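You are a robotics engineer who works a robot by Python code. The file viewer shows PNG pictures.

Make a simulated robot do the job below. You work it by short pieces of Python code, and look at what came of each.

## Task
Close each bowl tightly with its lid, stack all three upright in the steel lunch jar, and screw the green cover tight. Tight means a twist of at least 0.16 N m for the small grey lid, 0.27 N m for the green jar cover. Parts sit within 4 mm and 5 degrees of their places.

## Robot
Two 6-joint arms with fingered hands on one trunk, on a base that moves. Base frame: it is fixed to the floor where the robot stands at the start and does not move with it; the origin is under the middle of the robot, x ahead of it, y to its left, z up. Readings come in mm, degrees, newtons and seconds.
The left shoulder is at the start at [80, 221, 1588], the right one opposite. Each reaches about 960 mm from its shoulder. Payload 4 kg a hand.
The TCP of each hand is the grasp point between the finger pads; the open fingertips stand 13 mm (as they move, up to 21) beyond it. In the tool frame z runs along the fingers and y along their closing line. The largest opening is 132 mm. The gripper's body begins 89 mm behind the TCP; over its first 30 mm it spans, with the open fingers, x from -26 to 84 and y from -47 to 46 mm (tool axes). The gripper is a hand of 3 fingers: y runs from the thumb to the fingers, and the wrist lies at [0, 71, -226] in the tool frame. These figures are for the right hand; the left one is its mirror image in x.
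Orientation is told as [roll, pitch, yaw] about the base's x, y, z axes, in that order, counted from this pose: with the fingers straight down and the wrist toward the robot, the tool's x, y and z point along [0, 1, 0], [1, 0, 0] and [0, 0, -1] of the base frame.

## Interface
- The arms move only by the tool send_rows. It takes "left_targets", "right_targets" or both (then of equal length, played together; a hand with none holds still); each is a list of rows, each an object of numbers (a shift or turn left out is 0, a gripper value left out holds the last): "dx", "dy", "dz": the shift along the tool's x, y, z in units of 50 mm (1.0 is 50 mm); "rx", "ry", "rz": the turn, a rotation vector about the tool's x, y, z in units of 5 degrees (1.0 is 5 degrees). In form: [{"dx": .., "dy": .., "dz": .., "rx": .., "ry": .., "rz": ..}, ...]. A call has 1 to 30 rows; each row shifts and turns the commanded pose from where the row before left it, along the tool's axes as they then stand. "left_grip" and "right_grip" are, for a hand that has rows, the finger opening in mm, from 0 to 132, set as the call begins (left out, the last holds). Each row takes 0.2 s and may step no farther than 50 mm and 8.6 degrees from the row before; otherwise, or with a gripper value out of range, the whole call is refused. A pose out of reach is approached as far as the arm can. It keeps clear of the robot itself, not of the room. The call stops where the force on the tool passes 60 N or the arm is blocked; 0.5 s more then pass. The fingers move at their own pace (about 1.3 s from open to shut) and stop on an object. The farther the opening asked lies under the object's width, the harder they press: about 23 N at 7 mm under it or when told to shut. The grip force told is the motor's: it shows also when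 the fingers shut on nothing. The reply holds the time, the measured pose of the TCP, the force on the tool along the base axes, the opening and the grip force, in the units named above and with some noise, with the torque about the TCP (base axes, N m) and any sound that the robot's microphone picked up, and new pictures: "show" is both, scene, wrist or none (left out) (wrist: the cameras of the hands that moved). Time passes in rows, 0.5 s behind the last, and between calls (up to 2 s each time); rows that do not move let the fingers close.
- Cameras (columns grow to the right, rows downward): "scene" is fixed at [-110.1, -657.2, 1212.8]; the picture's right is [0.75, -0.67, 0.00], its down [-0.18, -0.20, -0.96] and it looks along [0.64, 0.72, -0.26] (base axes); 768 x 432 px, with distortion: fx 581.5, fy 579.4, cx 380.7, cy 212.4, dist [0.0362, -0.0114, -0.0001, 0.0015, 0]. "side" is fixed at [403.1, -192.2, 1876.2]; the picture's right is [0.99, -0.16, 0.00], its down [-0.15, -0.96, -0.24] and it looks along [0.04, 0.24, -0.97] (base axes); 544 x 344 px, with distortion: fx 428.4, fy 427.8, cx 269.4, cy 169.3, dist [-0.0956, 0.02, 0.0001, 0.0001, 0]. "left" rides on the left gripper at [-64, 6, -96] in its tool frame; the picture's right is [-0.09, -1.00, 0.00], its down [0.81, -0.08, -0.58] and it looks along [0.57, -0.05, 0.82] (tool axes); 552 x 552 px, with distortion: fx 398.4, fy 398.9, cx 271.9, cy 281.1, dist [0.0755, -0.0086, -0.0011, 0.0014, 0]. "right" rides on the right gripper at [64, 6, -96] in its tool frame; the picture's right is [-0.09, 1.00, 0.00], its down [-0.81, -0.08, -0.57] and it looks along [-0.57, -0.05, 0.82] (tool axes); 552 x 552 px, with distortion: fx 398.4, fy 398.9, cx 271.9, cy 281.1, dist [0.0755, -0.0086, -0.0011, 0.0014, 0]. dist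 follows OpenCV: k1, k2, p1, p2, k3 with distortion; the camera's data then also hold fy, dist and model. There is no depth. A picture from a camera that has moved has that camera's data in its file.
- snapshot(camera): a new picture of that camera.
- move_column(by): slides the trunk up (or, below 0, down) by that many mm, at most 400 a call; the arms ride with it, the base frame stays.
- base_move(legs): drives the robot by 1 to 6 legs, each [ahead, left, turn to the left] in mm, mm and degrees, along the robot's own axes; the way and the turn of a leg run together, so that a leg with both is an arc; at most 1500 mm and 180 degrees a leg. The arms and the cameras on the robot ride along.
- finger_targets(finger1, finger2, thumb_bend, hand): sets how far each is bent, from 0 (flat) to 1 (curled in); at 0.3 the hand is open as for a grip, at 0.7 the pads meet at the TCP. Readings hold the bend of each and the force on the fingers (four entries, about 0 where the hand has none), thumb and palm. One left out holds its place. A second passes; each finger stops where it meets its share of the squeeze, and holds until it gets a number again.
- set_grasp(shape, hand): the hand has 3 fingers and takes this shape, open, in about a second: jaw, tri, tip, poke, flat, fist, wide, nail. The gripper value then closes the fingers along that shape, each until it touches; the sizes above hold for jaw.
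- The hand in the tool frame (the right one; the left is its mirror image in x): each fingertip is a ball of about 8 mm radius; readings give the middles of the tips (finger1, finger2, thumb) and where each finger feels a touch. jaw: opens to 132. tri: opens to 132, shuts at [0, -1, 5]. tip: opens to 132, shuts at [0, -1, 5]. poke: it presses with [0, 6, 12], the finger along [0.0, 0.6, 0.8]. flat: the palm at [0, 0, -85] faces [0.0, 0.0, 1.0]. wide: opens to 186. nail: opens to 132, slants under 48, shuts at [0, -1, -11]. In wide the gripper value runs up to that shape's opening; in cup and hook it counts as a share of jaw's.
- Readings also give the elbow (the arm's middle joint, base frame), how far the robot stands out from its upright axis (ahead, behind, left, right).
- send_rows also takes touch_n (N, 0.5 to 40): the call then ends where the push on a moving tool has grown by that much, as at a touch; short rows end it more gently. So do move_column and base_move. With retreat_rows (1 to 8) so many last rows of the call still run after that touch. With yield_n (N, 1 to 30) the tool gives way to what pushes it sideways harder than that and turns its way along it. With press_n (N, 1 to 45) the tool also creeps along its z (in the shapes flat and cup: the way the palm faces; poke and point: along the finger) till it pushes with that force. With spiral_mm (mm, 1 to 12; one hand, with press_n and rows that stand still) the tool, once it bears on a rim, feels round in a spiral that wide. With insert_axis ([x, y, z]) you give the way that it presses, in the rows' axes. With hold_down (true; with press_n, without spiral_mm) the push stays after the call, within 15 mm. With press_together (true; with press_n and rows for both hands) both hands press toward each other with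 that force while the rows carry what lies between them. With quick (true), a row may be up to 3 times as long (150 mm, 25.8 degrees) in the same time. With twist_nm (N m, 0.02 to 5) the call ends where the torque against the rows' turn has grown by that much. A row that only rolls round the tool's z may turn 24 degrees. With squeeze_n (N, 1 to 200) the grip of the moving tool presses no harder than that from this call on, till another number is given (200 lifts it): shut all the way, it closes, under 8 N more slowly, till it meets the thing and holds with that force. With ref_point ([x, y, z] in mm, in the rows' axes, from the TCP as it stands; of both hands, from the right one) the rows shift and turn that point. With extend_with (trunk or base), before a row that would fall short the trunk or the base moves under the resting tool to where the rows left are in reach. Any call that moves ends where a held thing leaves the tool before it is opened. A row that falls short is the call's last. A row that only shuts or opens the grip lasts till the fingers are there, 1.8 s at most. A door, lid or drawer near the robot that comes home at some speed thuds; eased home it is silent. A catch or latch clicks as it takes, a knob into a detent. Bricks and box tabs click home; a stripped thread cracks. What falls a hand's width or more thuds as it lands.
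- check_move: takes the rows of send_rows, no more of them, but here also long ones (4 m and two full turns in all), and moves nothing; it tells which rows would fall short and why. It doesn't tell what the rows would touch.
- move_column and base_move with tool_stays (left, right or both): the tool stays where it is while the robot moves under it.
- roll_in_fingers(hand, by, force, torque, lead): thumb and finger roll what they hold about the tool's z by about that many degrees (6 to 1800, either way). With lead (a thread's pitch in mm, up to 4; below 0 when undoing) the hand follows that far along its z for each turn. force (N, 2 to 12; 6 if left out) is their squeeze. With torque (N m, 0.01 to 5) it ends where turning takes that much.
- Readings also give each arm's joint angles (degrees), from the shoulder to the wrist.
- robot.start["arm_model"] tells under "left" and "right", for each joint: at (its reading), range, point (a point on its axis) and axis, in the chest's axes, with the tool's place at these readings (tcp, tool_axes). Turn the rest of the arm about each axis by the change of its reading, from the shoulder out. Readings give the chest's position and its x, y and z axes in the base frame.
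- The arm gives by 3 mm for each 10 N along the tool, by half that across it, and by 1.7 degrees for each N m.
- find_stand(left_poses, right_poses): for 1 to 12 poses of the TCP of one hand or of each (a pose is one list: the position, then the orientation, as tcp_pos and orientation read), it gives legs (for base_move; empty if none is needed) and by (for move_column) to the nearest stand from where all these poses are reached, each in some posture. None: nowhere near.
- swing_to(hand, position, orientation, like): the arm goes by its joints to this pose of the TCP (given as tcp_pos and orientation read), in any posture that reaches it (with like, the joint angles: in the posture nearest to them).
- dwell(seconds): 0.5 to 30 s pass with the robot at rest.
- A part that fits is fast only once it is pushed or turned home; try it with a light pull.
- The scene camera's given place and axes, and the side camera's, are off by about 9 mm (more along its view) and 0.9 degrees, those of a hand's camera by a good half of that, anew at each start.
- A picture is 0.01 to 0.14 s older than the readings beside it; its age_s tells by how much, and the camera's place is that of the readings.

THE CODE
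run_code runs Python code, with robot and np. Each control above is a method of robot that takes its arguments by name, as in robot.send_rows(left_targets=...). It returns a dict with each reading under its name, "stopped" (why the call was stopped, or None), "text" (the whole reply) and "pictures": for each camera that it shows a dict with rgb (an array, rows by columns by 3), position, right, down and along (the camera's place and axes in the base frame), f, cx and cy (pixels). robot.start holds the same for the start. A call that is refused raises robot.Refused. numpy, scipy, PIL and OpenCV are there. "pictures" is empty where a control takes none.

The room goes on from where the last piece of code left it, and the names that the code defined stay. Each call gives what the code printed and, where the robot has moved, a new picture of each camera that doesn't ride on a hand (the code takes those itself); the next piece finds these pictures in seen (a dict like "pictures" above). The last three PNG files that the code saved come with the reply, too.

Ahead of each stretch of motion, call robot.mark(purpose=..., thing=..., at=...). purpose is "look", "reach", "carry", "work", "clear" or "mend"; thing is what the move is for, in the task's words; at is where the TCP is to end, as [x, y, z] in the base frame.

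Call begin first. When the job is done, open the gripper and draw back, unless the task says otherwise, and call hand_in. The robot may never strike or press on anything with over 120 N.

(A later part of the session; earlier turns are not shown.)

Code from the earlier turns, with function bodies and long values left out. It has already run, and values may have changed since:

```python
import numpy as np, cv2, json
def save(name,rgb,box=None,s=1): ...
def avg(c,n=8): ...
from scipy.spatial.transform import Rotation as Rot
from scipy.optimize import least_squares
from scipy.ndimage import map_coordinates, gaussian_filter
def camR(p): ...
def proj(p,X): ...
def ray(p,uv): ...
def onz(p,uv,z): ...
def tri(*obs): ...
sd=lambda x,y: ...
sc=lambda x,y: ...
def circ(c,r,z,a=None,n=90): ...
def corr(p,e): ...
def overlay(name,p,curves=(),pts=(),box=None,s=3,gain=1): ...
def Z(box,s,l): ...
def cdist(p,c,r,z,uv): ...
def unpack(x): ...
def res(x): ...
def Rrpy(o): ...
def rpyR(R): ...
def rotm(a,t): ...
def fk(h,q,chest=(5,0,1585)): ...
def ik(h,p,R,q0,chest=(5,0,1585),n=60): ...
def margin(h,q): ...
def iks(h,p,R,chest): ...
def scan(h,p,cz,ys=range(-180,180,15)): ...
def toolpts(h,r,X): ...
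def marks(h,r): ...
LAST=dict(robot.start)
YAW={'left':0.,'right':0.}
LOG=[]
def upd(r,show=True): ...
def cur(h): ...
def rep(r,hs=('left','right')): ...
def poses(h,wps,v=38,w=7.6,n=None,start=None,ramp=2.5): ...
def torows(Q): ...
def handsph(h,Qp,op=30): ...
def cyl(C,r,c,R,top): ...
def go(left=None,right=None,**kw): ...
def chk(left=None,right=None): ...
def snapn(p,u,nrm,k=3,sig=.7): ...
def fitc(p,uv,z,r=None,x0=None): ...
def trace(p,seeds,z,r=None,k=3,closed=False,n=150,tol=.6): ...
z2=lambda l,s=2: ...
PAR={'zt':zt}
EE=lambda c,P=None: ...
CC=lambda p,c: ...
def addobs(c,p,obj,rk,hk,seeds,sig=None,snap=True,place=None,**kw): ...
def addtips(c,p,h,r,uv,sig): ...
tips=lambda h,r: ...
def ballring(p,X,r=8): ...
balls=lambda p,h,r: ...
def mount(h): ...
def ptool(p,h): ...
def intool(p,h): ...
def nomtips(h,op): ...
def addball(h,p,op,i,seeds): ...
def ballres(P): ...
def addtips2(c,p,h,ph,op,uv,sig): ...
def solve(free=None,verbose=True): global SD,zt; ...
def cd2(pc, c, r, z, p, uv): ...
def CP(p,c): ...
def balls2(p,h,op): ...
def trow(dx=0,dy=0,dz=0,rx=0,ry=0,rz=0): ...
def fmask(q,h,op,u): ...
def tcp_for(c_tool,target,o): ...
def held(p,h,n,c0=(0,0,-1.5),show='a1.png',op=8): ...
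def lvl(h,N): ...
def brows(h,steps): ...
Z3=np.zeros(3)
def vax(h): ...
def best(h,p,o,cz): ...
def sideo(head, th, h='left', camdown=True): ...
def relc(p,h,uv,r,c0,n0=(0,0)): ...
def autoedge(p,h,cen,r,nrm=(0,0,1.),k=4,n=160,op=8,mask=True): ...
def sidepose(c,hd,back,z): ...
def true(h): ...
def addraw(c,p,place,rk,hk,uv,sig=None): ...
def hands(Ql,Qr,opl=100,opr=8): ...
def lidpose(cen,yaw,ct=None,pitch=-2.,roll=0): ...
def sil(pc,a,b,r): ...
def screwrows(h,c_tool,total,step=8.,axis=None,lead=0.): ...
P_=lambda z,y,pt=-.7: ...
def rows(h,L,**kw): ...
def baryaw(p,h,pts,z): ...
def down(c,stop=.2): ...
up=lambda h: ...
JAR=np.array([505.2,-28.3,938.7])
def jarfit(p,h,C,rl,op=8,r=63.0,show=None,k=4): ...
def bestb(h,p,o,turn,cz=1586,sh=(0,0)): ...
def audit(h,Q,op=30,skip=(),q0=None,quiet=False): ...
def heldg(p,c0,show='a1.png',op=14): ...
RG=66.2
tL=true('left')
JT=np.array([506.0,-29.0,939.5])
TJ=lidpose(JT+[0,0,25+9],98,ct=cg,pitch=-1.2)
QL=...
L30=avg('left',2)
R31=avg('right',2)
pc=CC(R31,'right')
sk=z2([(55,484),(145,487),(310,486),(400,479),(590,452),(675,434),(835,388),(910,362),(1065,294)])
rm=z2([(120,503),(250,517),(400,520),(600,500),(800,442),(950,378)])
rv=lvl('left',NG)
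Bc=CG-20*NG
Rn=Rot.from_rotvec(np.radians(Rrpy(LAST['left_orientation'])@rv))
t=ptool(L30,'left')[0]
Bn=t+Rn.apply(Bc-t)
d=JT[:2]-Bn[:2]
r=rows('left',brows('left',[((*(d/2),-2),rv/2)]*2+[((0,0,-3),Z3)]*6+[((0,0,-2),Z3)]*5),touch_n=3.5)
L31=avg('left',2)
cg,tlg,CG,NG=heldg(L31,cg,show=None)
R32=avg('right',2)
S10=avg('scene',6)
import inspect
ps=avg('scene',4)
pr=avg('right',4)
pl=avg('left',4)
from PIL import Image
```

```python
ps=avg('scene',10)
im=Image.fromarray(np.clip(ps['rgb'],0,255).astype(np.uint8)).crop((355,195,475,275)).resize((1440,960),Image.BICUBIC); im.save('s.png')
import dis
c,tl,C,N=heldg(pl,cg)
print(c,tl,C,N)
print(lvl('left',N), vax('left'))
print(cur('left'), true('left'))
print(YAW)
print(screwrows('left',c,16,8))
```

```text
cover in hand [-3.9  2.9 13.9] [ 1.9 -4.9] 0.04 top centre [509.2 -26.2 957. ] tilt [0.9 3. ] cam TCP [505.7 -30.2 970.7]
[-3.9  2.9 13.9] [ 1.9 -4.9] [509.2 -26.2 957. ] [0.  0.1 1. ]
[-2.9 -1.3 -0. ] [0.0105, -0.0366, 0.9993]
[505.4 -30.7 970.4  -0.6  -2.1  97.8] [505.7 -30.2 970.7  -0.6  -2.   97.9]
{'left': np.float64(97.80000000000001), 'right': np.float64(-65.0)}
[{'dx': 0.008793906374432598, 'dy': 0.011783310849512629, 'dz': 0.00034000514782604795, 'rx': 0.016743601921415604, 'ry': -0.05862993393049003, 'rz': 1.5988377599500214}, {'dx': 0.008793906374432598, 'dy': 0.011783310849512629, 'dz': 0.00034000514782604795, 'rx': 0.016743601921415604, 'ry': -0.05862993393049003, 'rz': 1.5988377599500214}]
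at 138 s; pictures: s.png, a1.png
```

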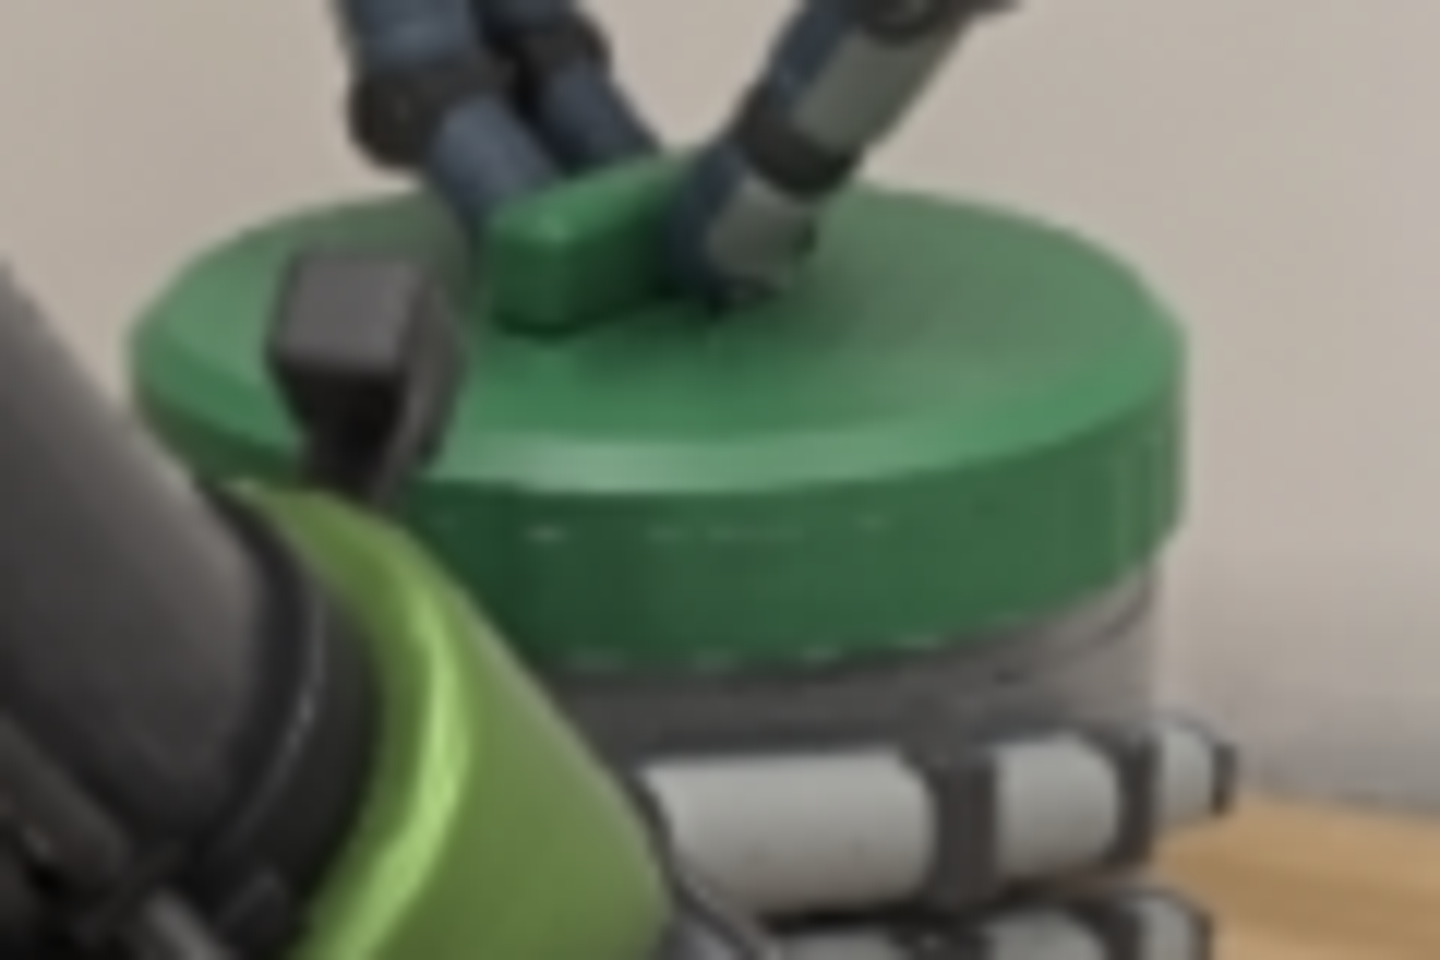

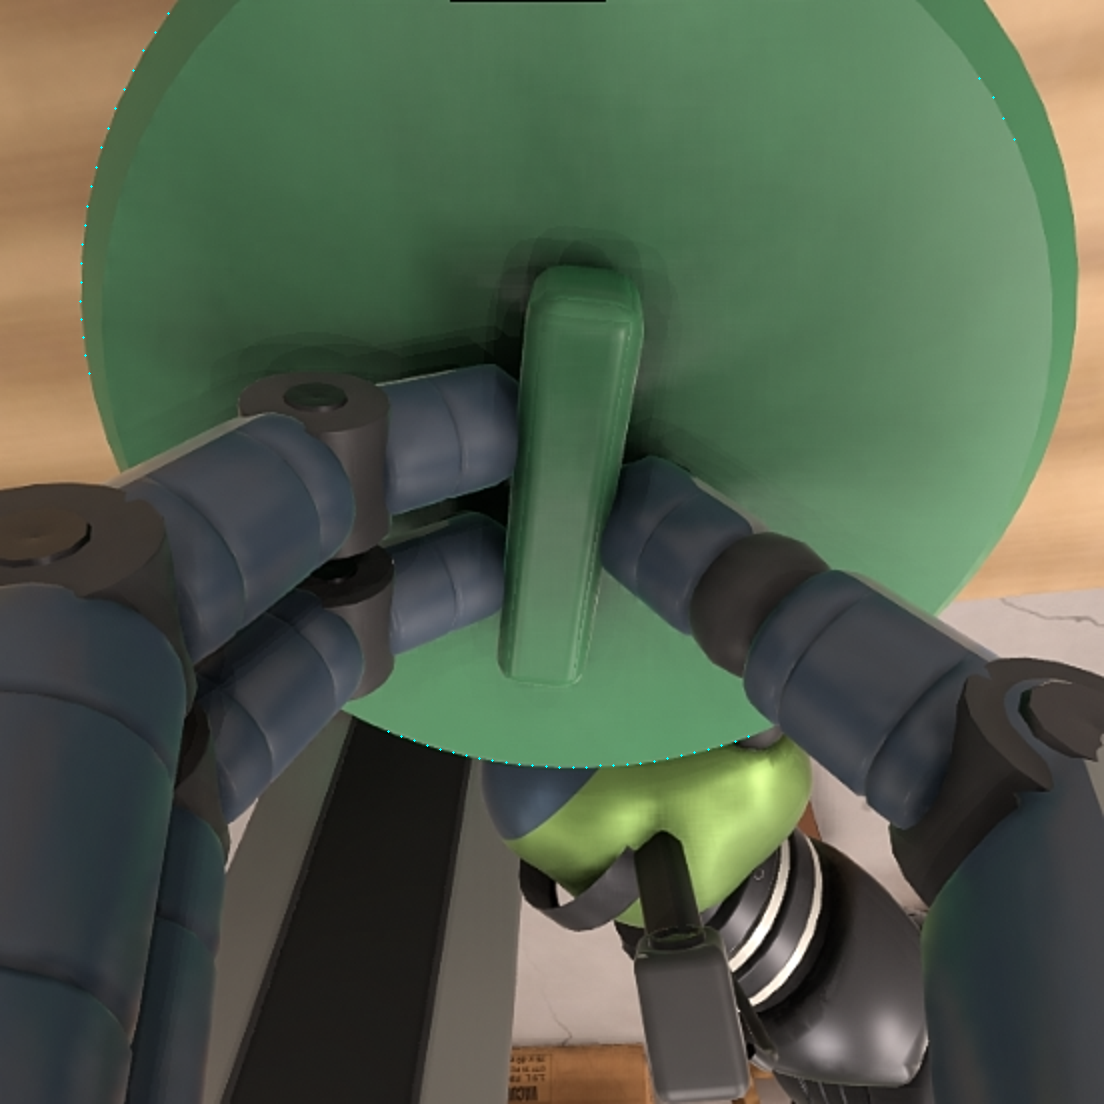

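```python
print(cg, tlg if 'tlg' in globals() else None)
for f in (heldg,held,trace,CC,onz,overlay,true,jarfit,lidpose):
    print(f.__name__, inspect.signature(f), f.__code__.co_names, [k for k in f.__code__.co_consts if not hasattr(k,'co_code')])
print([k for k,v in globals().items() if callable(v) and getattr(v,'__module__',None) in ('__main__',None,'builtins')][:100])
print(type(CC(pl,'left')))
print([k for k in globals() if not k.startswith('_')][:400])
```

```text
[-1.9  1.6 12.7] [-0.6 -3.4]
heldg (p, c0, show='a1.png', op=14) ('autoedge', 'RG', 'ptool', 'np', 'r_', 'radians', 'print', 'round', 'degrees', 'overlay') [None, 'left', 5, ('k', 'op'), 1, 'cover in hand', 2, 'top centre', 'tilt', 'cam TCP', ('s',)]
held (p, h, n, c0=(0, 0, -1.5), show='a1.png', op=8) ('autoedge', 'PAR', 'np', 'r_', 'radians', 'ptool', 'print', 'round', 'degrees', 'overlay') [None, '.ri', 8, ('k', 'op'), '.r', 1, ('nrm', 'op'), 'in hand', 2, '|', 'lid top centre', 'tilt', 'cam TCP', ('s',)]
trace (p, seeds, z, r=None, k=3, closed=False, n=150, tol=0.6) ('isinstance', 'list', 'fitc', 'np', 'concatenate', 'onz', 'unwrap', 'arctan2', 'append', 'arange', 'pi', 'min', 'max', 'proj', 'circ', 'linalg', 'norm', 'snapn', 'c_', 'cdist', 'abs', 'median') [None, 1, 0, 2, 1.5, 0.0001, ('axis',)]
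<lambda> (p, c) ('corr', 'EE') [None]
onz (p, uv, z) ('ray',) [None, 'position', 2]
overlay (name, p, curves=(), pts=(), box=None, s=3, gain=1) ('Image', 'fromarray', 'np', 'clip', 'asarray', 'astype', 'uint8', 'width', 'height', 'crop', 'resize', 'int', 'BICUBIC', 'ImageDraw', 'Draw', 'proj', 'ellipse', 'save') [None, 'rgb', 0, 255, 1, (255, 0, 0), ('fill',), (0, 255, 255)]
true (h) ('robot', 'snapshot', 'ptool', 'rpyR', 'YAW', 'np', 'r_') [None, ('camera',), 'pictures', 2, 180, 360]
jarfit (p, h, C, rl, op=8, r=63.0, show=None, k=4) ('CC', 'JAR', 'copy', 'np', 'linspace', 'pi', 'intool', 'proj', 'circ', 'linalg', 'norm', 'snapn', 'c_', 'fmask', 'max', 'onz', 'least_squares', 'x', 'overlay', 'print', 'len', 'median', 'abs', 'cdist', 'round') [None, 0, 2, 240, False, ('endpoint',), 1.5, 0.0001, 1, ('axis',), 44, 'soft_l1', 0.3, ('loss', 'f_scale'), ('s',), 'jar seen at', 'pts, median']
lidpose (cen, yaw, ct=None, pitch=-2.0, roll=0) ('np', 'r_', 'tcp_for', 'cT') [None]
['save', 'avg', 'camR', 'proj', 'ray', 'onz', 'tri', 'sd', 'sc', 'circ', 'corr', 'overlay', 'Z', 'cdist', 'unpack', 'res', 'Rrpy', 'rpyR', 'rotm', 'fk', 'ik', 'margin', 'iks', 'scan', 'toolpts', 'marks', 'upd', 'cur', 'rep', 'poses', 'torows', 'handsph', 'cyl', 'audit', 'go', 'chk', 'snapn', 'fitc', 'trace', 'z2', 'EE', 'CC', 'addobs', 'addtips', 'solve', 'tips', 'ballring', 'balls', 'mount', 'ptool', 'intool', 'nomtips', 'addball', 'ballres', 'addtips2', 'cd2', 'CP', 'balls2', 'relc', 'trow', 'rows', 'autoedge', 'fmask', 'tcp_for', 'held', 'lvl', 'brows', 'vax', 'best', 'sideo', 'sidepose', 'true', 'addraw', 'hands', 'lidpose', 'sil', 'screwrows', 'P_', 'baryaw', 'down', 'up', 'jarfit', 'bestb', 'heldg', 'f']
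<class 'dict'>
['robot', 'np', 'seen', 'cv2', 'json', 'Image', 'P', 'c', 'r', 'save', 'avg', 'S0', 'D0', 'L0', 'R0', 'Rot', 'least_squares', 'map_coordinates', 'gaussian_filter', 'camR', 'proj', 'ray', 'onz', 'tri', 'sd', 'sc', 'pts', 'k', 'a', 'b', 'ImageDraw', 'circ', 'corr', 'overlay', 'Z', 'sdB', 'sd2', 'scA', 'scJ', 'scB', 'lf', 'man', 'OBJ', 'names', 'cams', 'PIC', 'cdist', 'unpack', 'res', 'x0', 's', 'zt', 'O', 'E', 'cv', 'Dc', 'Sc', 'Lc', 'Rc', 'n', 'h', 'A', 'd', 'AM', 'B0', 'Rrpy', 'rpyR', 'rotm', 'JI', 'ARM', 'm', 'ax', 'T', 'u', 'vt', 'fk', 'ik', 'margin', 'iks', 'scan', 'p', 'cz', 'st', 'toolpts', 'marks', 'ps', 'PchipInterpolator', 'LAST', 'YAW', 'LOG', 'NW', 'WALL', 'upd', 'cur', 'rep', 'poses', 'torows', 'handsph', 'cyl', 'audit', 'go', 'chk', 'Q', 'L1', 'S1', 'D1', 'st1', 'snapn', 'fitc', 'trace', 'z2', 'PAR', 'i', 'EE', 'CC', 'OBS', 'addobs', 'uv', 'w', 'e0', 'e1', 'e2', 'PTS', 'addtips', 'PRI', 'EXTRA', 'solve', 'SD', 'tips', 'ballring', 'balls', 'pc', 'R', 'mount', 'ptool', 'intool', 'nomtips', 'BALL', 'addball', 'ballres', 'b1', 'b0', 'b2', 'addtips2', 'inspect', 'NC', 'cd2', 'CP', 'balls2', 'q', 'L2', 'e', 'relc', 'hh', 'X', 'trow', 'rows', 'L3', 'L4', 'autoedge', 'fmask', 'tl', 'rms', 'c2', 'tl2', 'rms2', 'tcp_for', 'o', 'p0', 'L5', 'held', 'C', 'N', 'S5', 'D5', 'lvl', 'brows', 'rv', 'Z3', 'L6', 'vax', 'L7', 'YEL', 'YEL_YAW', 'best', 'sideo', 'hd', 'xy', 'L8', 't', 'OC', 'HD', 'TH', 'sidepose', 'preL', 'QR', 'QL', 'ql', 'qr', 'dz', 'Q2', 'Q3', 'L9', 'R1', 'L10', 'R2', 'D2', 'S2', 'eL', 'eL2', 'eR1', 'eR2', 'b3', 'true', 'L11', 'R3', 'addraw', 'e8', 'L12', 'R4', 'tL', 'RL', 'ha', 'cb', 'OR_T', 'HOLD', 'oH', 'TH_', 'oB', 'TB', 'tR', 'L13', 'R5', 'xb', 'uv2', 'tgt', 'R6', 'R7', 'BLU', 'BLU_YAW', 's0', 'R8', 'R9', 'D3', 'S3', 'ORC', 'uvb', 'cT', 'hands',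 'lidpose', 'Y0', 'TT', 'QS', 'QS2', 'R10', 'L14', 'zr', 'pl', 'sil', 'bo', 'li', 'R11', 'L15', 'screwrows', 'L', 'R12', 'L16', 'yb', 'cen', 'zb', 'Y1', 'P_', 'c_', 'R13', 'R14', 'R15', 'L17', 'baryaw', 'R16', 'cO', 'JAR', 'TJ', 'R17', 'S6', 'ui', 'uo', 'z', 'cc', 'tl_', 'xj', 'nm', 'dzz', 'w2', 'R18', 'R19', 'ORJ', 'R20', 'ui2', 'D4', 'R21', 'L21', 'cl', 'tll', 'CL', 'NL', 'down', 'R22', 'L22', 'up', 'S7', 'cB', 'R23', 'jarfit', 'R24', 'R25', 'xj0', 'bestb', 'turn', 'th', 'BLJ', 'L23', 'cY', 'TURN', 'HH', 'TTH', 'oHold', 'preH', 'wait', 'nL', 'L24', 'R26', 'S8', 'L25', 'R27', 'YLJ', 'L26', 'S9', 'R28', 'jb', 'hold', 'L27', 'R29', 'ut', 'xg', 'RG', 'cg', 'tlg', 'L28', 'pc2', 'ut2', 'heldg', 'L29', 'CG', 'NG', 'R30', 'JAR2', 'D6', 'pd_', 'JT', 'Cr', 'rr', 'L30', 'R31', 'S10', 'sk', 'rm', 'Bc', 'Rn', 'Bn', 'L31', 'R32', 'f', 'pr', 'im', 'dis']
at 138 s; pictures: none, as the robot has not moved
```

```python
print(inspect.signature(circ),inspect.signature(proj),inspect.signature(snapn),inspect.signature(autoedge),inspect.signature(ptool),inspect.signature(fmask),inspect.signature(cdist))
from scipy.interpolate import splprep,splev
def etrace(p,seeds,k=2.5,n=40,sg=0.7):
    img=np.asarray(p['rgb'],float); s=np.array(seeds,float)
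    tck,u=splprep(s.T,s=len(s)*0.5,k=min(3,len(s)-1))
    uu=np.linspace(0,1,n); P=np.array(splev(uu,tck)).T; T=np.array(splev(uu,tck,der=1)).T; T/=np.linalg.norm(T,axis=1)[:,None]
    Nn=np.c_[-T[:,1],T[:,0]]; ts=np.arange(-k-1,k+1.01,0.1); out=[]
    G=[gaussian_filter(img[...,c],sg) for c in range(3)]
    for a,t,nn in zip(P,T,Nn):
        pr_=0
        for o in (-1.5,0,1.5):
            q=a+o*t+ts[:,None]*nn
            pr_=pr_+np.array([map_coordinates(g,[q[:,1],q[:,0]],order=3,mode='nearest') for g in G])
        g=np.linalg.norm(np.gradient(pr_,axis=1),axis=0)[10:-10]; i=np.argmax(g)
        if 0<i<len(g)-1: out.append(a+ts[10:-10][i]*nn)
    return np.array(out)
f2=lambda L:(np.array(L,float)+0.5)/2-0.5
pl=avg('left',8)
eT=np.vstack([etrace(pl,f2([(228,10),(180,75),(140,155),(112,245),(103,320),(106,380)])),etrace(pl,f2([(922,8),(965,58),(1005,125),(1035,200),(1052,290),(1050,380)])),etrace(pl,f2([(355,717),(450,753),(560,767),(660,760),(740,742)]))])
eO=np.vstack([etrace(pl,f2([(172,10),(130,80),(98,170),(82,290),(90,380)])),etrace(pl,f2([(990,10),(1030,80),(1062,170),(1077,270),(1070,360)]))])
PL=CC(pl,'left')
def onplane(p,uv,C,N):
    d=ray(p,uv); o=np.array(p['position']); t=((C-o)@N)/(d@N); return o+t[:,None]*d
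def cres(p,uv,C,N,r): return np.linalg.norm(onplane(p,uv,C,N)-C,axis=1)-r
def nvec(a,b): 
    v=np.array([np.tan(np.radians(a)),np.tan(np.radians(b)),1.]); return v/np.linalg.norm(v)
def fr(x):
    C=x[:3];N=nvec(*x[3:5]); return np.r_[cres(PL,eT,C,N,RG),cres(PL,eO,C-x[5]*N,N,x[6]),0.05*(x[5]-4.8),0.2*(x[6]-71)]
s=least_squares(fr,[507,-28,958,0,0,4.8,71],loss='soft_l1',f_scale=0.2); print(s.x.round(2),np.median(np.abs(s.fun)))
xC=s.x
overlay('a1.png',PL,pts=np.vstack([eT,eO]),s=2)
```

```text
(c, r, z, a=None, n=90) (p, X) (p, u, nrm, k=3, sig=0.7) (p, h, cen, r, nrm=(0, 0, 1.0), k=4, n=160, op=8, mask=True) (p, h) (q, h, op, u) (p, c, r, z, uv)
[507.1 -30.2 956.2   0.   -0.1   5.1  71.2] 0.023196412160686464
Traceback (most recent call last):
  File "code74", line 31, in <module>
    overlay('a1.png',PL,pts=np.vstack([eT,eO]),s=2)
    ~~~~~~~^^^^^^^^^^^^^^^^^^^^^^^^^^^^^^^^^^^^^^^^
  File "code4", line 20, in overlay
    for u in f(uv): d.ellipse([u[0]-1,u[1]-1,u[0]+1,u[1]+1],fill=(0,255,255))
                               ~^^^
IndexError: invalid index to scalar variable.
at 138 s; pictures: none, as the robot has not moved
```

```python
overlay('a1.png',PL,pts=[np.vstack([eT,eO])],s=2)
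pr=avg('right',8); PR=CC(pr,'right')
rT=etrace(pr,f2([(10,271),(150,277),(300,273),(500,253),(700,217),(850,181),(1000,130),(1090,92)]),k=3)
rO=etrace(pr,f2([(10,411),(150,421),(300,420),(500,404),(700,369),(850,333),(1000,283),(1090,240)]),k=3)
rS=etrace(pr,f2([(200,712),(300,725),(430,730),(560,723),(700,700),(820,660),(900,625)]),k=3)
rB=etrace(pr,f2([(420,1060),(480,1080),(560,1089),(640,1080),(720,1052),(790,1000)]),k=3)
def fr2(x):
    C=x[:3];N=nvec(*x[3:5]); return np.r_[cres(PR,rT,C,N,RG),cres(PR,rO,C-5.1*N,N,71.2),0.02*x[3:5]]
s=least_squares(fr2,[507,-28,958,0,0],loss='soft_l1',f_scale=0.2); print('cover',s.x.round(2),np.median(np.abs(s.fun)))
s=least_squares(lambda x:fr2(np.r_[x,0,0]),[507,-28,958],loss='soft_l1',f_scale=0.2); print('cover level',s.x.round(2),np.median(np.abs(s.fun)))
for rr_ in (63,64,65,66,67):
    s=least_squares(lambda x:cres(PR,rS,x,np.array([0,0,1.]),rr_),[505,-29,920]); 
    s2=least_squares(lambda x:cres(PR,rB,x,np.array([0,0,1.]),rr_),[505,-29,806]); print(rr_,s.x.round(1),np.median(np.abs(s.fun)).round(2),s2.x.round(1),np.median(np.abs(s2.fun)).round(2))
print(PR['position'],JAR,JT)
overlay('a2.png',PR,pts=[np.vstack([rT,rO,rS,rB])],s=2)
print({k:v for k,v in PAR.items()})
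```

```text
cover [505.  -29.5 956.3   0.2   0.1] 0.022802018073157626
cover level [505.  -29.5 956.5] 0.024100810766206848
63 [493.3 -37.9 932.3] 0.06 [497.6 -33.3 822.6] 0.02
64 [494.5 -37.2 931.6] 0.06 [499.  -32.5 820.2] 0.02
65 [495.8 -36.5 931. ] 0.06 [500.3 -31.8 817.8] 0.02
66 [497.1 -35.8 930.3] 0.06 [501.6 -31.  815.5] 0.02
67 [498.3 -35.1 929.7] 0.06 [503.  -30.2 813.1] 0.02
[413.7 -81.7 973.4] [505.2 -28.3 939.3] [506.  -29.  939.5]
{'zt': np.float64(804.0574894875265), 'blue.x': np.float64(502.0628326529676), 'blue.y': np.float64(-208.8758150892681), 'blue.r': np.float64(56.06935996777507), 'blue.h': np.float64(40.519444656424), 'jar.x': np.float64(505.0893922746995), 'jar.y': np.float64(-29.240690154238283), 'jar.r': np.float64(66.375226462056), 'jar.h': np.float64(134.64187321486955), 'lidT.x': np.float64(674.5703416508044), 'lidT.y': np.float64(-139.30697326979845), 'lidT.r': np.float64(52.23092159414361), 'lidT.h': np.float64(12.823386901872466), 'lidA.x': np.float64(408.75592017891535), 'lidA.y': np.float64(108.97610436537656), 'lidA.r': np.float64(59.8413996284923), 'lidA.h': np.float64(13.212497603593736), 'lidB.x': np.float64(661.2230768639384), 'lidB.y': np.float64(49.86406045811447), 'lidB.r': np.float64(55.92542384041162), 'lidB.h': np.float64(13.051577548162534), 'yellow.x': np.float64(579.2653883406786), 'yellow.y': np.float64(221.09768306933452), 'yellow.r': np.float64(59.884312295096414), 'yellow.h': np.float64(28.712709918411196), 'orange.x': np.float64(520.295860872241), 'orange.y': np.float64(365.4868919999844), 'orange.r': np.float64(52.057953272782434), 'orange.h': np.float64(36.53344293692545), 'green.x': np.float64(352.61081588898537), 'green.y': np.float64(281.2793972563177), 'green.r': np.float64(70.86529725816908), 'green.h': np.float64(19.197617107217745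), 'lidA.ri': np.float64(52.44293286555755), 'lidB.ri': np.float64(48.38732950277291), 'lidT.ri': np.float64(44.511693456001346), 'yellow.ri': np.float64(56.589276492606025), 'blue.ri': np.float64(52.806713333357166), 'orange.ri': np.float64(48.78764272925337), 'jar.ri': np.float64(63.080195066588516), 'jar.rb': np.float64(67.95424461739738), 'green.rb': np.float64(70.0), '0': 0.0, 'scene0': np.float64(-2.1300939192785666), 'scene1': np.float64(4.790889568673423), 'scene2': np.float64(-22.99971329922302), 'scene3': np.float64(-0.049210617543503844), 'scene4': np.float64(0.17713629949165363), 'scene5': np.float64(-0.7713152403832146), 'side0': np.float64(2.414849916440145), 'side1': np.float64(-1.3868776462360688), 'side2': np.float64(-2.8691874898107583), 'side3': np.float64(-0.5872584906649261), 'side4': np.float64(-0.3351795745195116), 'side5': np.float64(0.0539988432734377), 'left0': np.float64(-1.5764408868851154), 'left1': np.float64(2.1545392038608004), 'left2': np.float64(6.176879032064127), 'left3': np.float64(0.050274350227664286), 'left4': np.float64(0.0636794928081291), 'left5': np.float64(0.7394044410172317), 'right0': np.float64(3.222401580631891), 'right1': np.float64(3.569846826611379), 'right2': np.float64(-11.798783144757326), 'right3': np.float64(-0.1358373102571262), 'right4': np.float64(0.05994730771750717), 'right5': np.float64(-0.18917851353135628), 'ball': np.float64(8.358973741222552), '~0_0': np.float64(0.15865307642147902), '~0_1': np.float64(0.6057494880264662), '~0_2': np.float64(-0.5235554160309984), '~0_3': np.float64(0.02040156048862544), '~0_4': np.float64(-0.020163016500972023), '~0_5': np.float64(-0.027398586789434312), '~1_0': np.float64(0.12323089812200644), '~1_1': np.float64(0.31027575594333373), '~1_2': np.float64(-0.1534795588993292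), '~1_3': np.float64(-0.04684876512656538), '~1_4': np.float64(0.027951033198557546), '~1_5': np.float64(-0.04666176330383854), '~2_0': np.float64(1.5579721195457317), '~2_1': np.float64(-0.23854599107781688), '~2_2': np.float64(0.22016732561429087), '~2_3': np.float64(-0.004428965321833741), '~2_4': np.float64(-0.04328074729786855), '~2_5': np.float64(-0.039667103423612016), 'yellow.rb': np.float64(57.995200766754124), '~3_0': np.float64(-0.12951443782886823), '~3_1': np.float64(-0.30306933366062033), '~3_2': np.float64(0.41551955528836554), '~3_3': np.float64(0.04479382777423074), '~3_4': np.float64(-0.015674298744868784), '~3_5': np.float64(0.03421397173493904), 'orange.rb': np.float64(50.35844227758276), '~4_0': np.float64(-0.6280258400260812), '~4_1': np.float64(-0.2481870919587962), '~4_2': np.float64(0.12540321345715652), '~4_3': np.float64(-0.01415351837758257), '~4_4': np.float64(0.020504782501952864), '~4_5': np.float64(0.04271869825696604), '~5_0': np.float64(0.23248465055286974), '~5_1': np.float64(-0.0032215236349899044), '~5_2': np.float64(0.013197479247090632), '~5_3': np.float64(-0.014229091003109063), '~5_4': np.float64(-0.004802933024982181), '~5_5': np.float64(0.0006697898630022836), '~6_0': np.float64(0.8559510529344355), '~6_1': np.float64(-0.33468569015360633), '~6_2': np.float64(0.4406472395804827), '~6_3': np.float64(0.001185737148166495), '~6_4': np.float64(0.006230741325675324), '~6_5': np.float64(-0.017583563891556367), 'yc.x': np.float64(580.0580539884522), 'yc.y': np.float64(220.63703032026527), 'yc.h': np.float64(31.17836191073177), '~7_0': np.float64(-0.6471581889261697), '~7_1': np.float64(-0.19692264830146006), '~7_2': np.float64(-0.16354599162771719), '~7_3': np.float64(-0.024263927138299602), '~7_4': np.float64(0.017442491388221685), '~7_5':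 np.float64(-0.048296973066045405), '~8_0': np.float64(-0.4120667955574737), '~8_1': np.float64(-0.861604210590972), '~8_2': np.float64(-0.49675617317151827), '~8_3': np.float64(-0.022348969955288147), '~8_4': np.float64(0.012477949845377033), '~8_5': np.float64(0.001932791362273848)}
at 138 s; pictures: a1.png, a2.png
```

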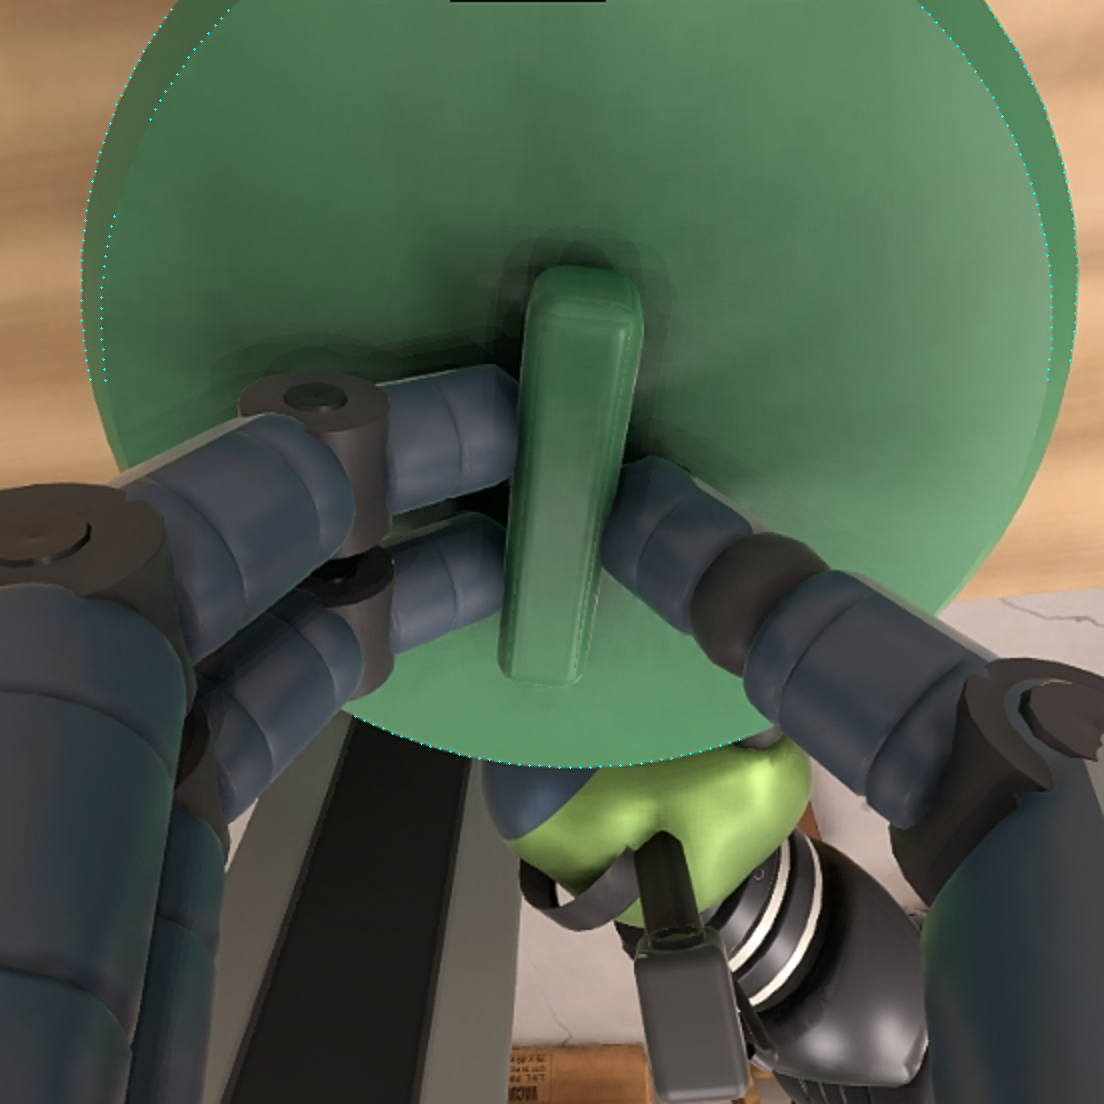

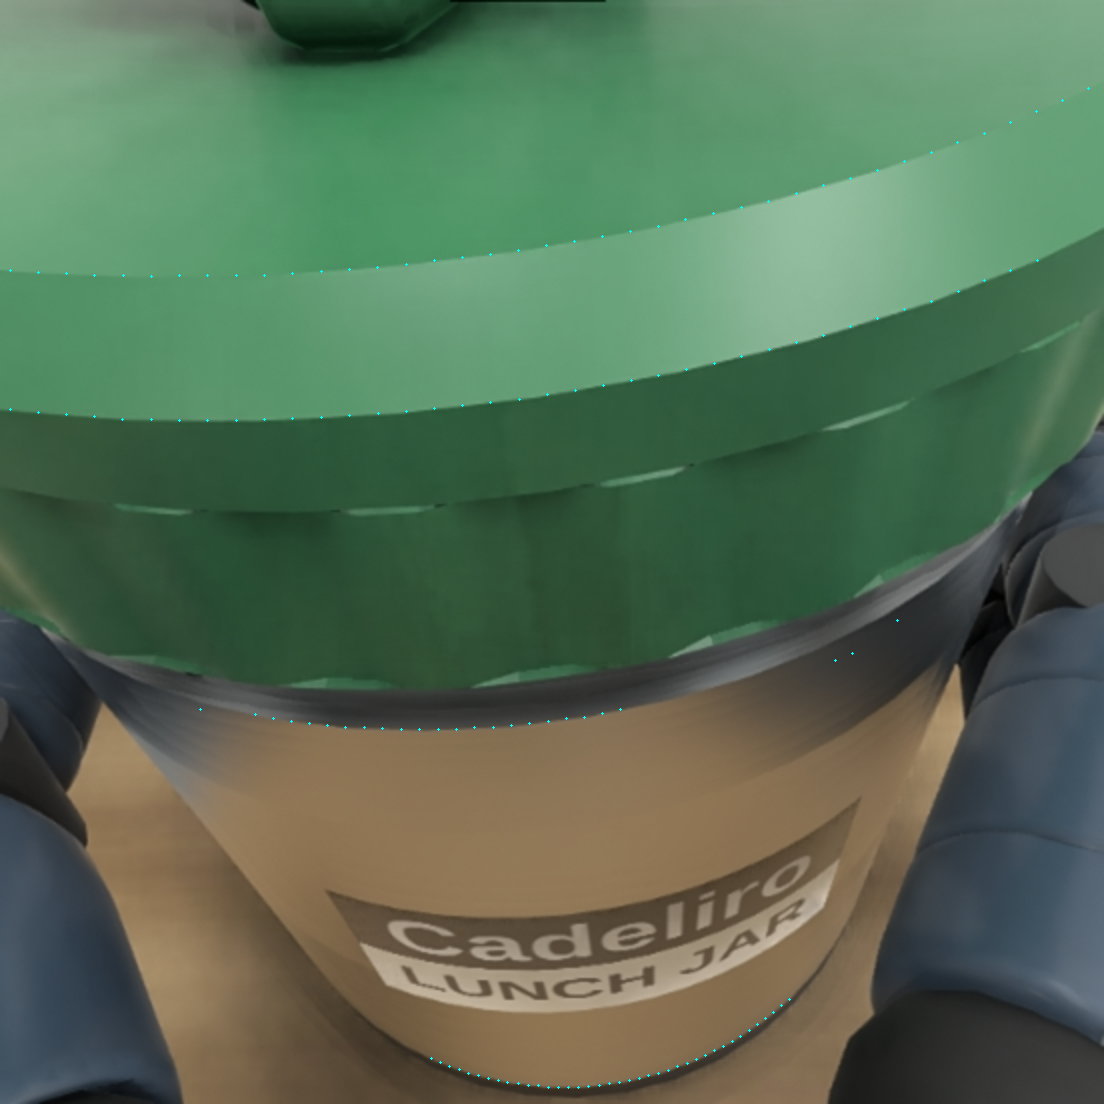

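```python
print(type(LOG),len(LOG))
for r_ in LOG[-9:]:
    if isinstance(r_,dict): print(r_.get('time_s'),r_.get('left_tcp_pos'),r_.get('left_orientation'),r_.get('left_wrist_force'),r_.get('left_wrist_torque'),'|',r_.get('right_wrist_force'),r_.get('right_wrist_torque'),r_.get('stopped'))
    else: print(str(r_)[:300])
ro=robot.snapshot(camera='left'); print({k:v for k,v in ro.items() if k not in('pictures','text')})
T_,R_=ptool(pl,'left')[:2] if True else None
print(ptool(pl,'left'))
```

```text
<class 'list'> 53
117.7 [505.1, -28.8, 934.0] [0.2, -0.2, -114.8] [0.3, -0.1, -0.7] [0.0, 0.02, 0.0] | [0.5, 1.2, 0.5] [0.03, -0.03, -0.03] stopped in row 14 (left hand): the force on the tool changed by as much as was asked; the commanded pose now lies on the row's line, as far along as the tool got
119.9 [503.7, -27.3, 972.3] [0.2, -0.2, -114.8] [0.0, 0.5, 1.0] [0.03, 0.02, -0.02] | [0.0, 0.6, 0.0] [0.02, 0.0, -0.01] None
121.1 [501.7, 37.7, 970.6] [0.1, -0.2, -107.3] [0.1, -0.2, 0.0] [-0.02, 0.01, 0.01] | [0.2, -0.4, -0.1] [0.03, 0.02, 0.01] None
122.0 [503.0, 37.9, 971.5] [0.1, -0.2, -107.3] [0.1, -0.3, 0.8] [-0.02, 0.01, 0.02] | [-0.4, 0.2, -0.6] [-0.02, -0.02, 0.0] None
128.4 [351.4, 281.9, 866.0] [-0.3, 0.1, 97.8] [-0.5, 0.5, 0.4] [0.04, -0.03, 0.01] | [0.5, -0.3, 0.2] [0.01, 0.02, 0.05] None
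130.6 [350.2, 279.9, 842.0] [-0.3, 0.1, 97.7] [-0.8, -0.4, 0.2] [0.01, -0.02, 0.02] | [0.2, 0.5, 0.2] [0.02, -0.01, 0.06] stopped in row 8 (left hand): the force on the tool changed by as much as was asked; the commanded pose now lies on the row's line, as far along as the tool got
132.4 [350.2, 280.3, 841.8] [-0.1, -0.1, 97.7] [-0.2, 1.1, 0.6] [0.09, 0.03, -0.03] | [-0.3, 0.0, -0.1] [0.02, -0.03, 0.0] None
135.9 [504.7, -29.8, 988.3] [-0.1, -1.1, 97.8] [-0.3, 0.2, -0.9] [0.0, -0.01, -0.03] | [0.1, 0.7, 0.9] [-0.04, -0.02, -0.19] None
138.1 [505.4, -30.7, 970.4] [-0.6, -2.1, 97.8] [1.9, -1.6, -2.9] [0.05, 0.0, -0.03] | [-1.0, 1.1, -0.1] [-0.04, -0.07, 0.05] stopped in row 9 (left hand): the force on the tool changed by as much as was asked; the commanded pose now lies on the row's line, as far along as the tool got
{'stopped': None, 'taken': ''}
(array([505.7, -30.2, 970.7]), array([[-1. , -0.1,  0. ],
       [-0.1,  1. ,  0. ],
       [-0. ,  0. , -1. ]]))
at 138 s; pictures: none, as the robot has not moved
```

```python
for r_ in LOG:
    if 48<r_['time_s']<92: print(r_.get('time_s'),r_.get('left_tcp_pos'),r_.get('left_orientation'),r_.get('left_wrist_torque'),'|',r_.get('right_tcp_pos'),r_.get('right_orientation'),r_.get('right_wrist_force'),r_.get('right_wrist_torque'),r_.get('right_opening'),str(r_.get('stopped'))[:60])
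T_,R_=ptool(pl,'left')
cG=R_.T@(xC[:3]-T_); print('cover centre in tool',cG, 'axis',R_.T@np.array([0,0,-1.]),vax('left'))
L=screwrows('left',cG,288,8)
print(len(L))
rc=robot.check_move(left_targets=screwrows('left',cG,288,12)); print(rc['text'])
```

```text
48.8 [455.9, 140.5, 825.4] [52.1, 0.1, -70.0] [0.06, 0.02, 0.01] | [675.0, -139.1, 817.0] [0.2, 0.0, 118.4] [0.1, 0.5, 0.2] [-0.02, 0.03, -0.01] 7.5 None
49.4 [455.9, 140.5, 825.4] [52.1, 0.1, -69.9] [0.02, 0.07, 0.06] | [674.9, -138.8, 817.3] [0.2, -0.1, 118.5] [-0.3, -0.3, 0.8] [0.02, 0.03, 0.0] 8.8 None
52.8 [454.9, 141.0, 825.4] [52.1, 0.0, -69.9] [0.07, 0.02, 0.02] | [468.5, 142.4, 861.1] [0.1, -2.2, 77.9] [-0.1, 0.4, -0.5] [0.0, 0.0, 0.0] 8.3 None
55.0 [455.2, 141.2, 825.3] [52.1, 0.1, -69.9] [0.11, 0.07, 0.02] | [467.4, 142.7, 843.9] [0.0, -2.6, 77.9] [-1.2, -0.4, -0.5] [-0.01, 0.0, 0.03] 8.4 stopped in row 9 (right hand): the force on the tool changed
60.6 [454.9, 140.6, 825.2] [52.1, 0.0, -70.0] [0.04, 0.08, -0.04] | [468.2, 148.3, 841.4] [0.1, -2.2, -115.2] [1.0, 0.0, 4.5] [0.03, 0.02, 0.02] 8.4 None
66.9 [455.0, 141.2, 825.1] [52.1, 0.0, -70.0] [0.06, 0.02, 0.06] | [470.0, 143.7, 844.1] [-0.1, -0.2, 65.5] [0.9, 0.3, -0.4] [0.0, 0.01, 0.01] 22.1 None
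69.3 [457.5, 140.7, 826.8] [52.0, -0.2, -70.0] [-0.02, 0.0, -0.02] | [468.4, 144.8, 846.0] [0.0, -0.3, 65.6] [1.2, -0.1, 0.2] [0.06, -0.03, -0.02] 4.9 None
76.7 [453.4, 141.7, 826.5] [51.9, 0.1, -70.4] [0.0, 0.05, -0.09] | [463.7, 144.5, 843.7] [-0.3, -0.3, -96.9] [1.8, -0.1, 0.9] [-0.05, 0.02, 0.13] 4.1 stopped in row 30 (right hand): the torque grew by the amoun
79.0 [453.6, 141.8, 826.4] [51.9, 0.1, -70.5] [0.02, 0.02, -0.22] | [463.2, 145.4, 842.1] [-0.5, -0.2, -104.1] [1.2, -2.0, 1.8] [-0.05, 0.05, 0.27] 4.4 None
79.5 [453.6, 141.8, 826.4] [51.9, 0.1, -70.5] [0.05, 0.04, -0.22] | [463.2, 145.5, 842.1] [-0.5, -0.2, -104.1] [0.7, -3.0, 0.9] [-0.09, 0.04, 0.28] 4.4 None
84.2 [395.1, 158.7, 888.3] [40.3, 0.1, -79.6] [0.0, 0.03, -0.03] | [501.5, -28.0, 989.2] [0.3, -1.4, -116.7] [-0.9, 0.5, -1.4] [0.0, -0.01, 0.02] 4.5 None
85.8 [395.2, 158.7, 888.3] [40.3, 0.1, -79.6] [-0.02, -0.03, 0.02] | [502.7, -29.0, 915.5] [0.2, -2.1, -116.7] [0.9, 0.6, -0.7] [0.0, 0.0, -0.02] 4.5 None
89.2 [395.2, 158.7, 888.4] [40.3, 0.1, -79.6] [0.01, -0.01, -0.04] | [502.6, -28.8, 853.2] [0.2, -2.1, -116.7] [-0.5, 0.4, -1.9] [0.02, -0.01, -0.01] 4.5 None
90.3 [395.4, 158.7, 888.3] [40.3, 0.1, -79.6] [0.03, 0.02, -0.01] | [503.3, -28.8, 852.7] [0.2, -2.1, -116.7] [-0.7, 0.4, -0.1] [0.01, 0.05, -0.01] 4.5 stopped in row 3 (right hand): the force on the tool changed
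91.4 [395.1, 158.6, 888.4] [40.3, 0.1, -79.6] [-0.01, 0.03, 0.02] | [503.0, -29.2, 852.9] [0.2, -2.1, -116.7] [-0.5, -0.5, 0.0] [0.05, 0.0, -0.03] 13.6 None
cover centre in tool [-1.2 -0.7 14.5] axis [ 0. -0.  1.] [0.0105, -0.0366, 0.9993]
36
every row is in reach
left fingertips at the last pose, as now bent (base frame): [[494.0, -16.0, 967.0], [490.0, -40.0, 966.0], [516.0, -32.0, 967.0]]
at 138 s; pictures: scene, side
```

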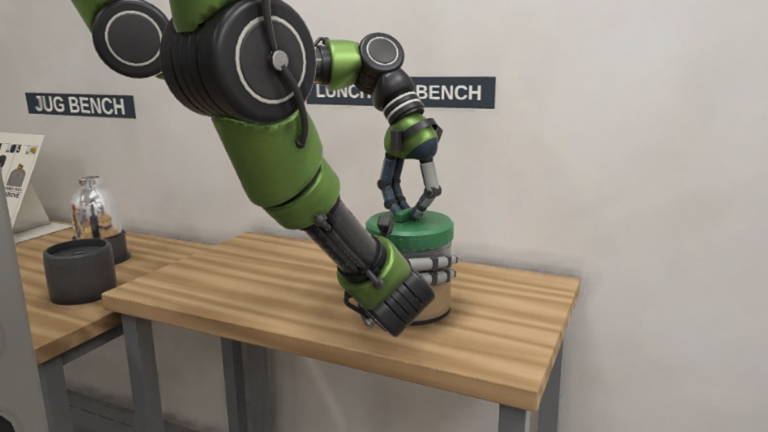

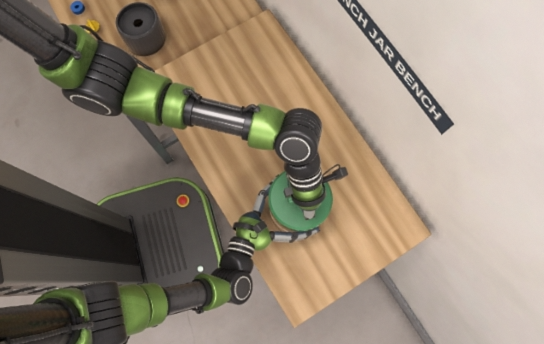

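```python
p0=cur('left')
robot.mark(purpose='work',thing='green cover',at=[507.0,-29.5,968.0])
r=rows('left',screwrows('left',cG,240,8),press_n=3,insert_axis=vax('left'),twist_nm=0.25)
print(r['text'])
pr=avg('right',4); pl=avg('left',4)
save('r.png',pr['rgb'],None,2); save('l.png',pl['rgb'],None,2)
```

```text
t 144.7 stopped: None | chest z 1586.7
  left [507.0, -30.7, 966.4] [-0.7, -2.1, -141.9] F [2.4, -1.5, 0.8] T [0.0, -0.02, 0.05] open 12.2 grip 23.0 ff [10.8, 10.1, 0.1, 0.0, 22.8, 0.0]
     tips [[-11.5, 12.6, 4.2], [11.9, 12.3, 3.8], [-0.4, -12.3, 2.8]] q [-43.9, 20.2, 0.0, 67.7, -37.4, -79.3, -101.4]
  extra {'left_touch': [[-12.6, 8.4, 4.3], [11.6, 7.4, 4.3], [-0.5, -6.9, 3.0]], 'right_touch': [[11.9, 69.7, 5.0], [-11.0, 68.3, 4.5], [0.5, -64.5, -7.9]], "left joints allow a turn about the tool's z of": [60.0, -280.0]}
time_s: 144.7
left_tcp_pos: [507.0, -30.7, 966.4]
left_orientation: [-0.7, -2.1, -141.9]
left_wrist_force: [2.4, -1.5, 0.8]
left_wrist_torque: [0.0, -0.02, 0.05]
left_opening: 12.2
left_grasp_force: 23.0
left_shape: jaw
left_bend: [0.68, 0.68, 0.67]
left_finger forces: [10.8, 10.1, 0.1, 0.0, 22.8, 0.0]
left_fingertips: [[-11.5, 12.6, 4.2], [11.9, 12.3, 3.8], [-0.4, -12.3, 2.8]]
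left_touch: [[-12.6, 8.4, 4.3], [11.6, 7.4, 4.3], [-0.5, -6.9, 3.0]]
left_joint angles: [-43.9, 20.2, 0.0, 67.7, -37.4, -79.3, -101.4]
left_elbow: [181.9, 132.3, 1246.0]
right_tcp_pos: [494.9, -32.5, 887.8]
right_orientation: [80.0, 0.0, -65.1]
right_wrist_force: [-2.2, 1.2, 0.4]
right_wrist_torque: [-0.05, -0.04, -0.04]
right_opening: 126.4
right_grasp_force: 22.4
right_shape: wide
right_bend: [0.3, 0.31, 0.33]
right_finger forces: [11.1, 14.9, 0.1, 0.1, 28.2, 0.0]
right_fingertips: [[12.5, 73.9, 4.5], [-11.4, 72.9, 4.9], [0.0, -73.2, 5.1]]
right_touch: [[11.9, 69.7, 5.0], [-11.0, 68.3, 4.5], [0.5, -64.5, -7.9]]
right_joint angles: [2.5, -3.0, 0.0, 44.4, 108.1, -64.9, -44.4]
right_elbow: [126.2, -204.9, 1210.2]
left joints allow a turn about the tool's z of: [60.0, -280.0]
trunk travel left (down, up): [-839.0, 1.0]
robot x, y, heading: [4.0, 0.8, 7.4]
stands out: [557.0, 290.0, 321.0, 297.0]
chest position: [3.2, 0.1, 1586.7]
chest axes: [[0.9916, 0.1295, -0.0019], [-0.1295, 0.9916, 0.0008], [0.002, -0.0005, 1.0]]
at 145 s; pictures: scene, side, r.png, l.png
```

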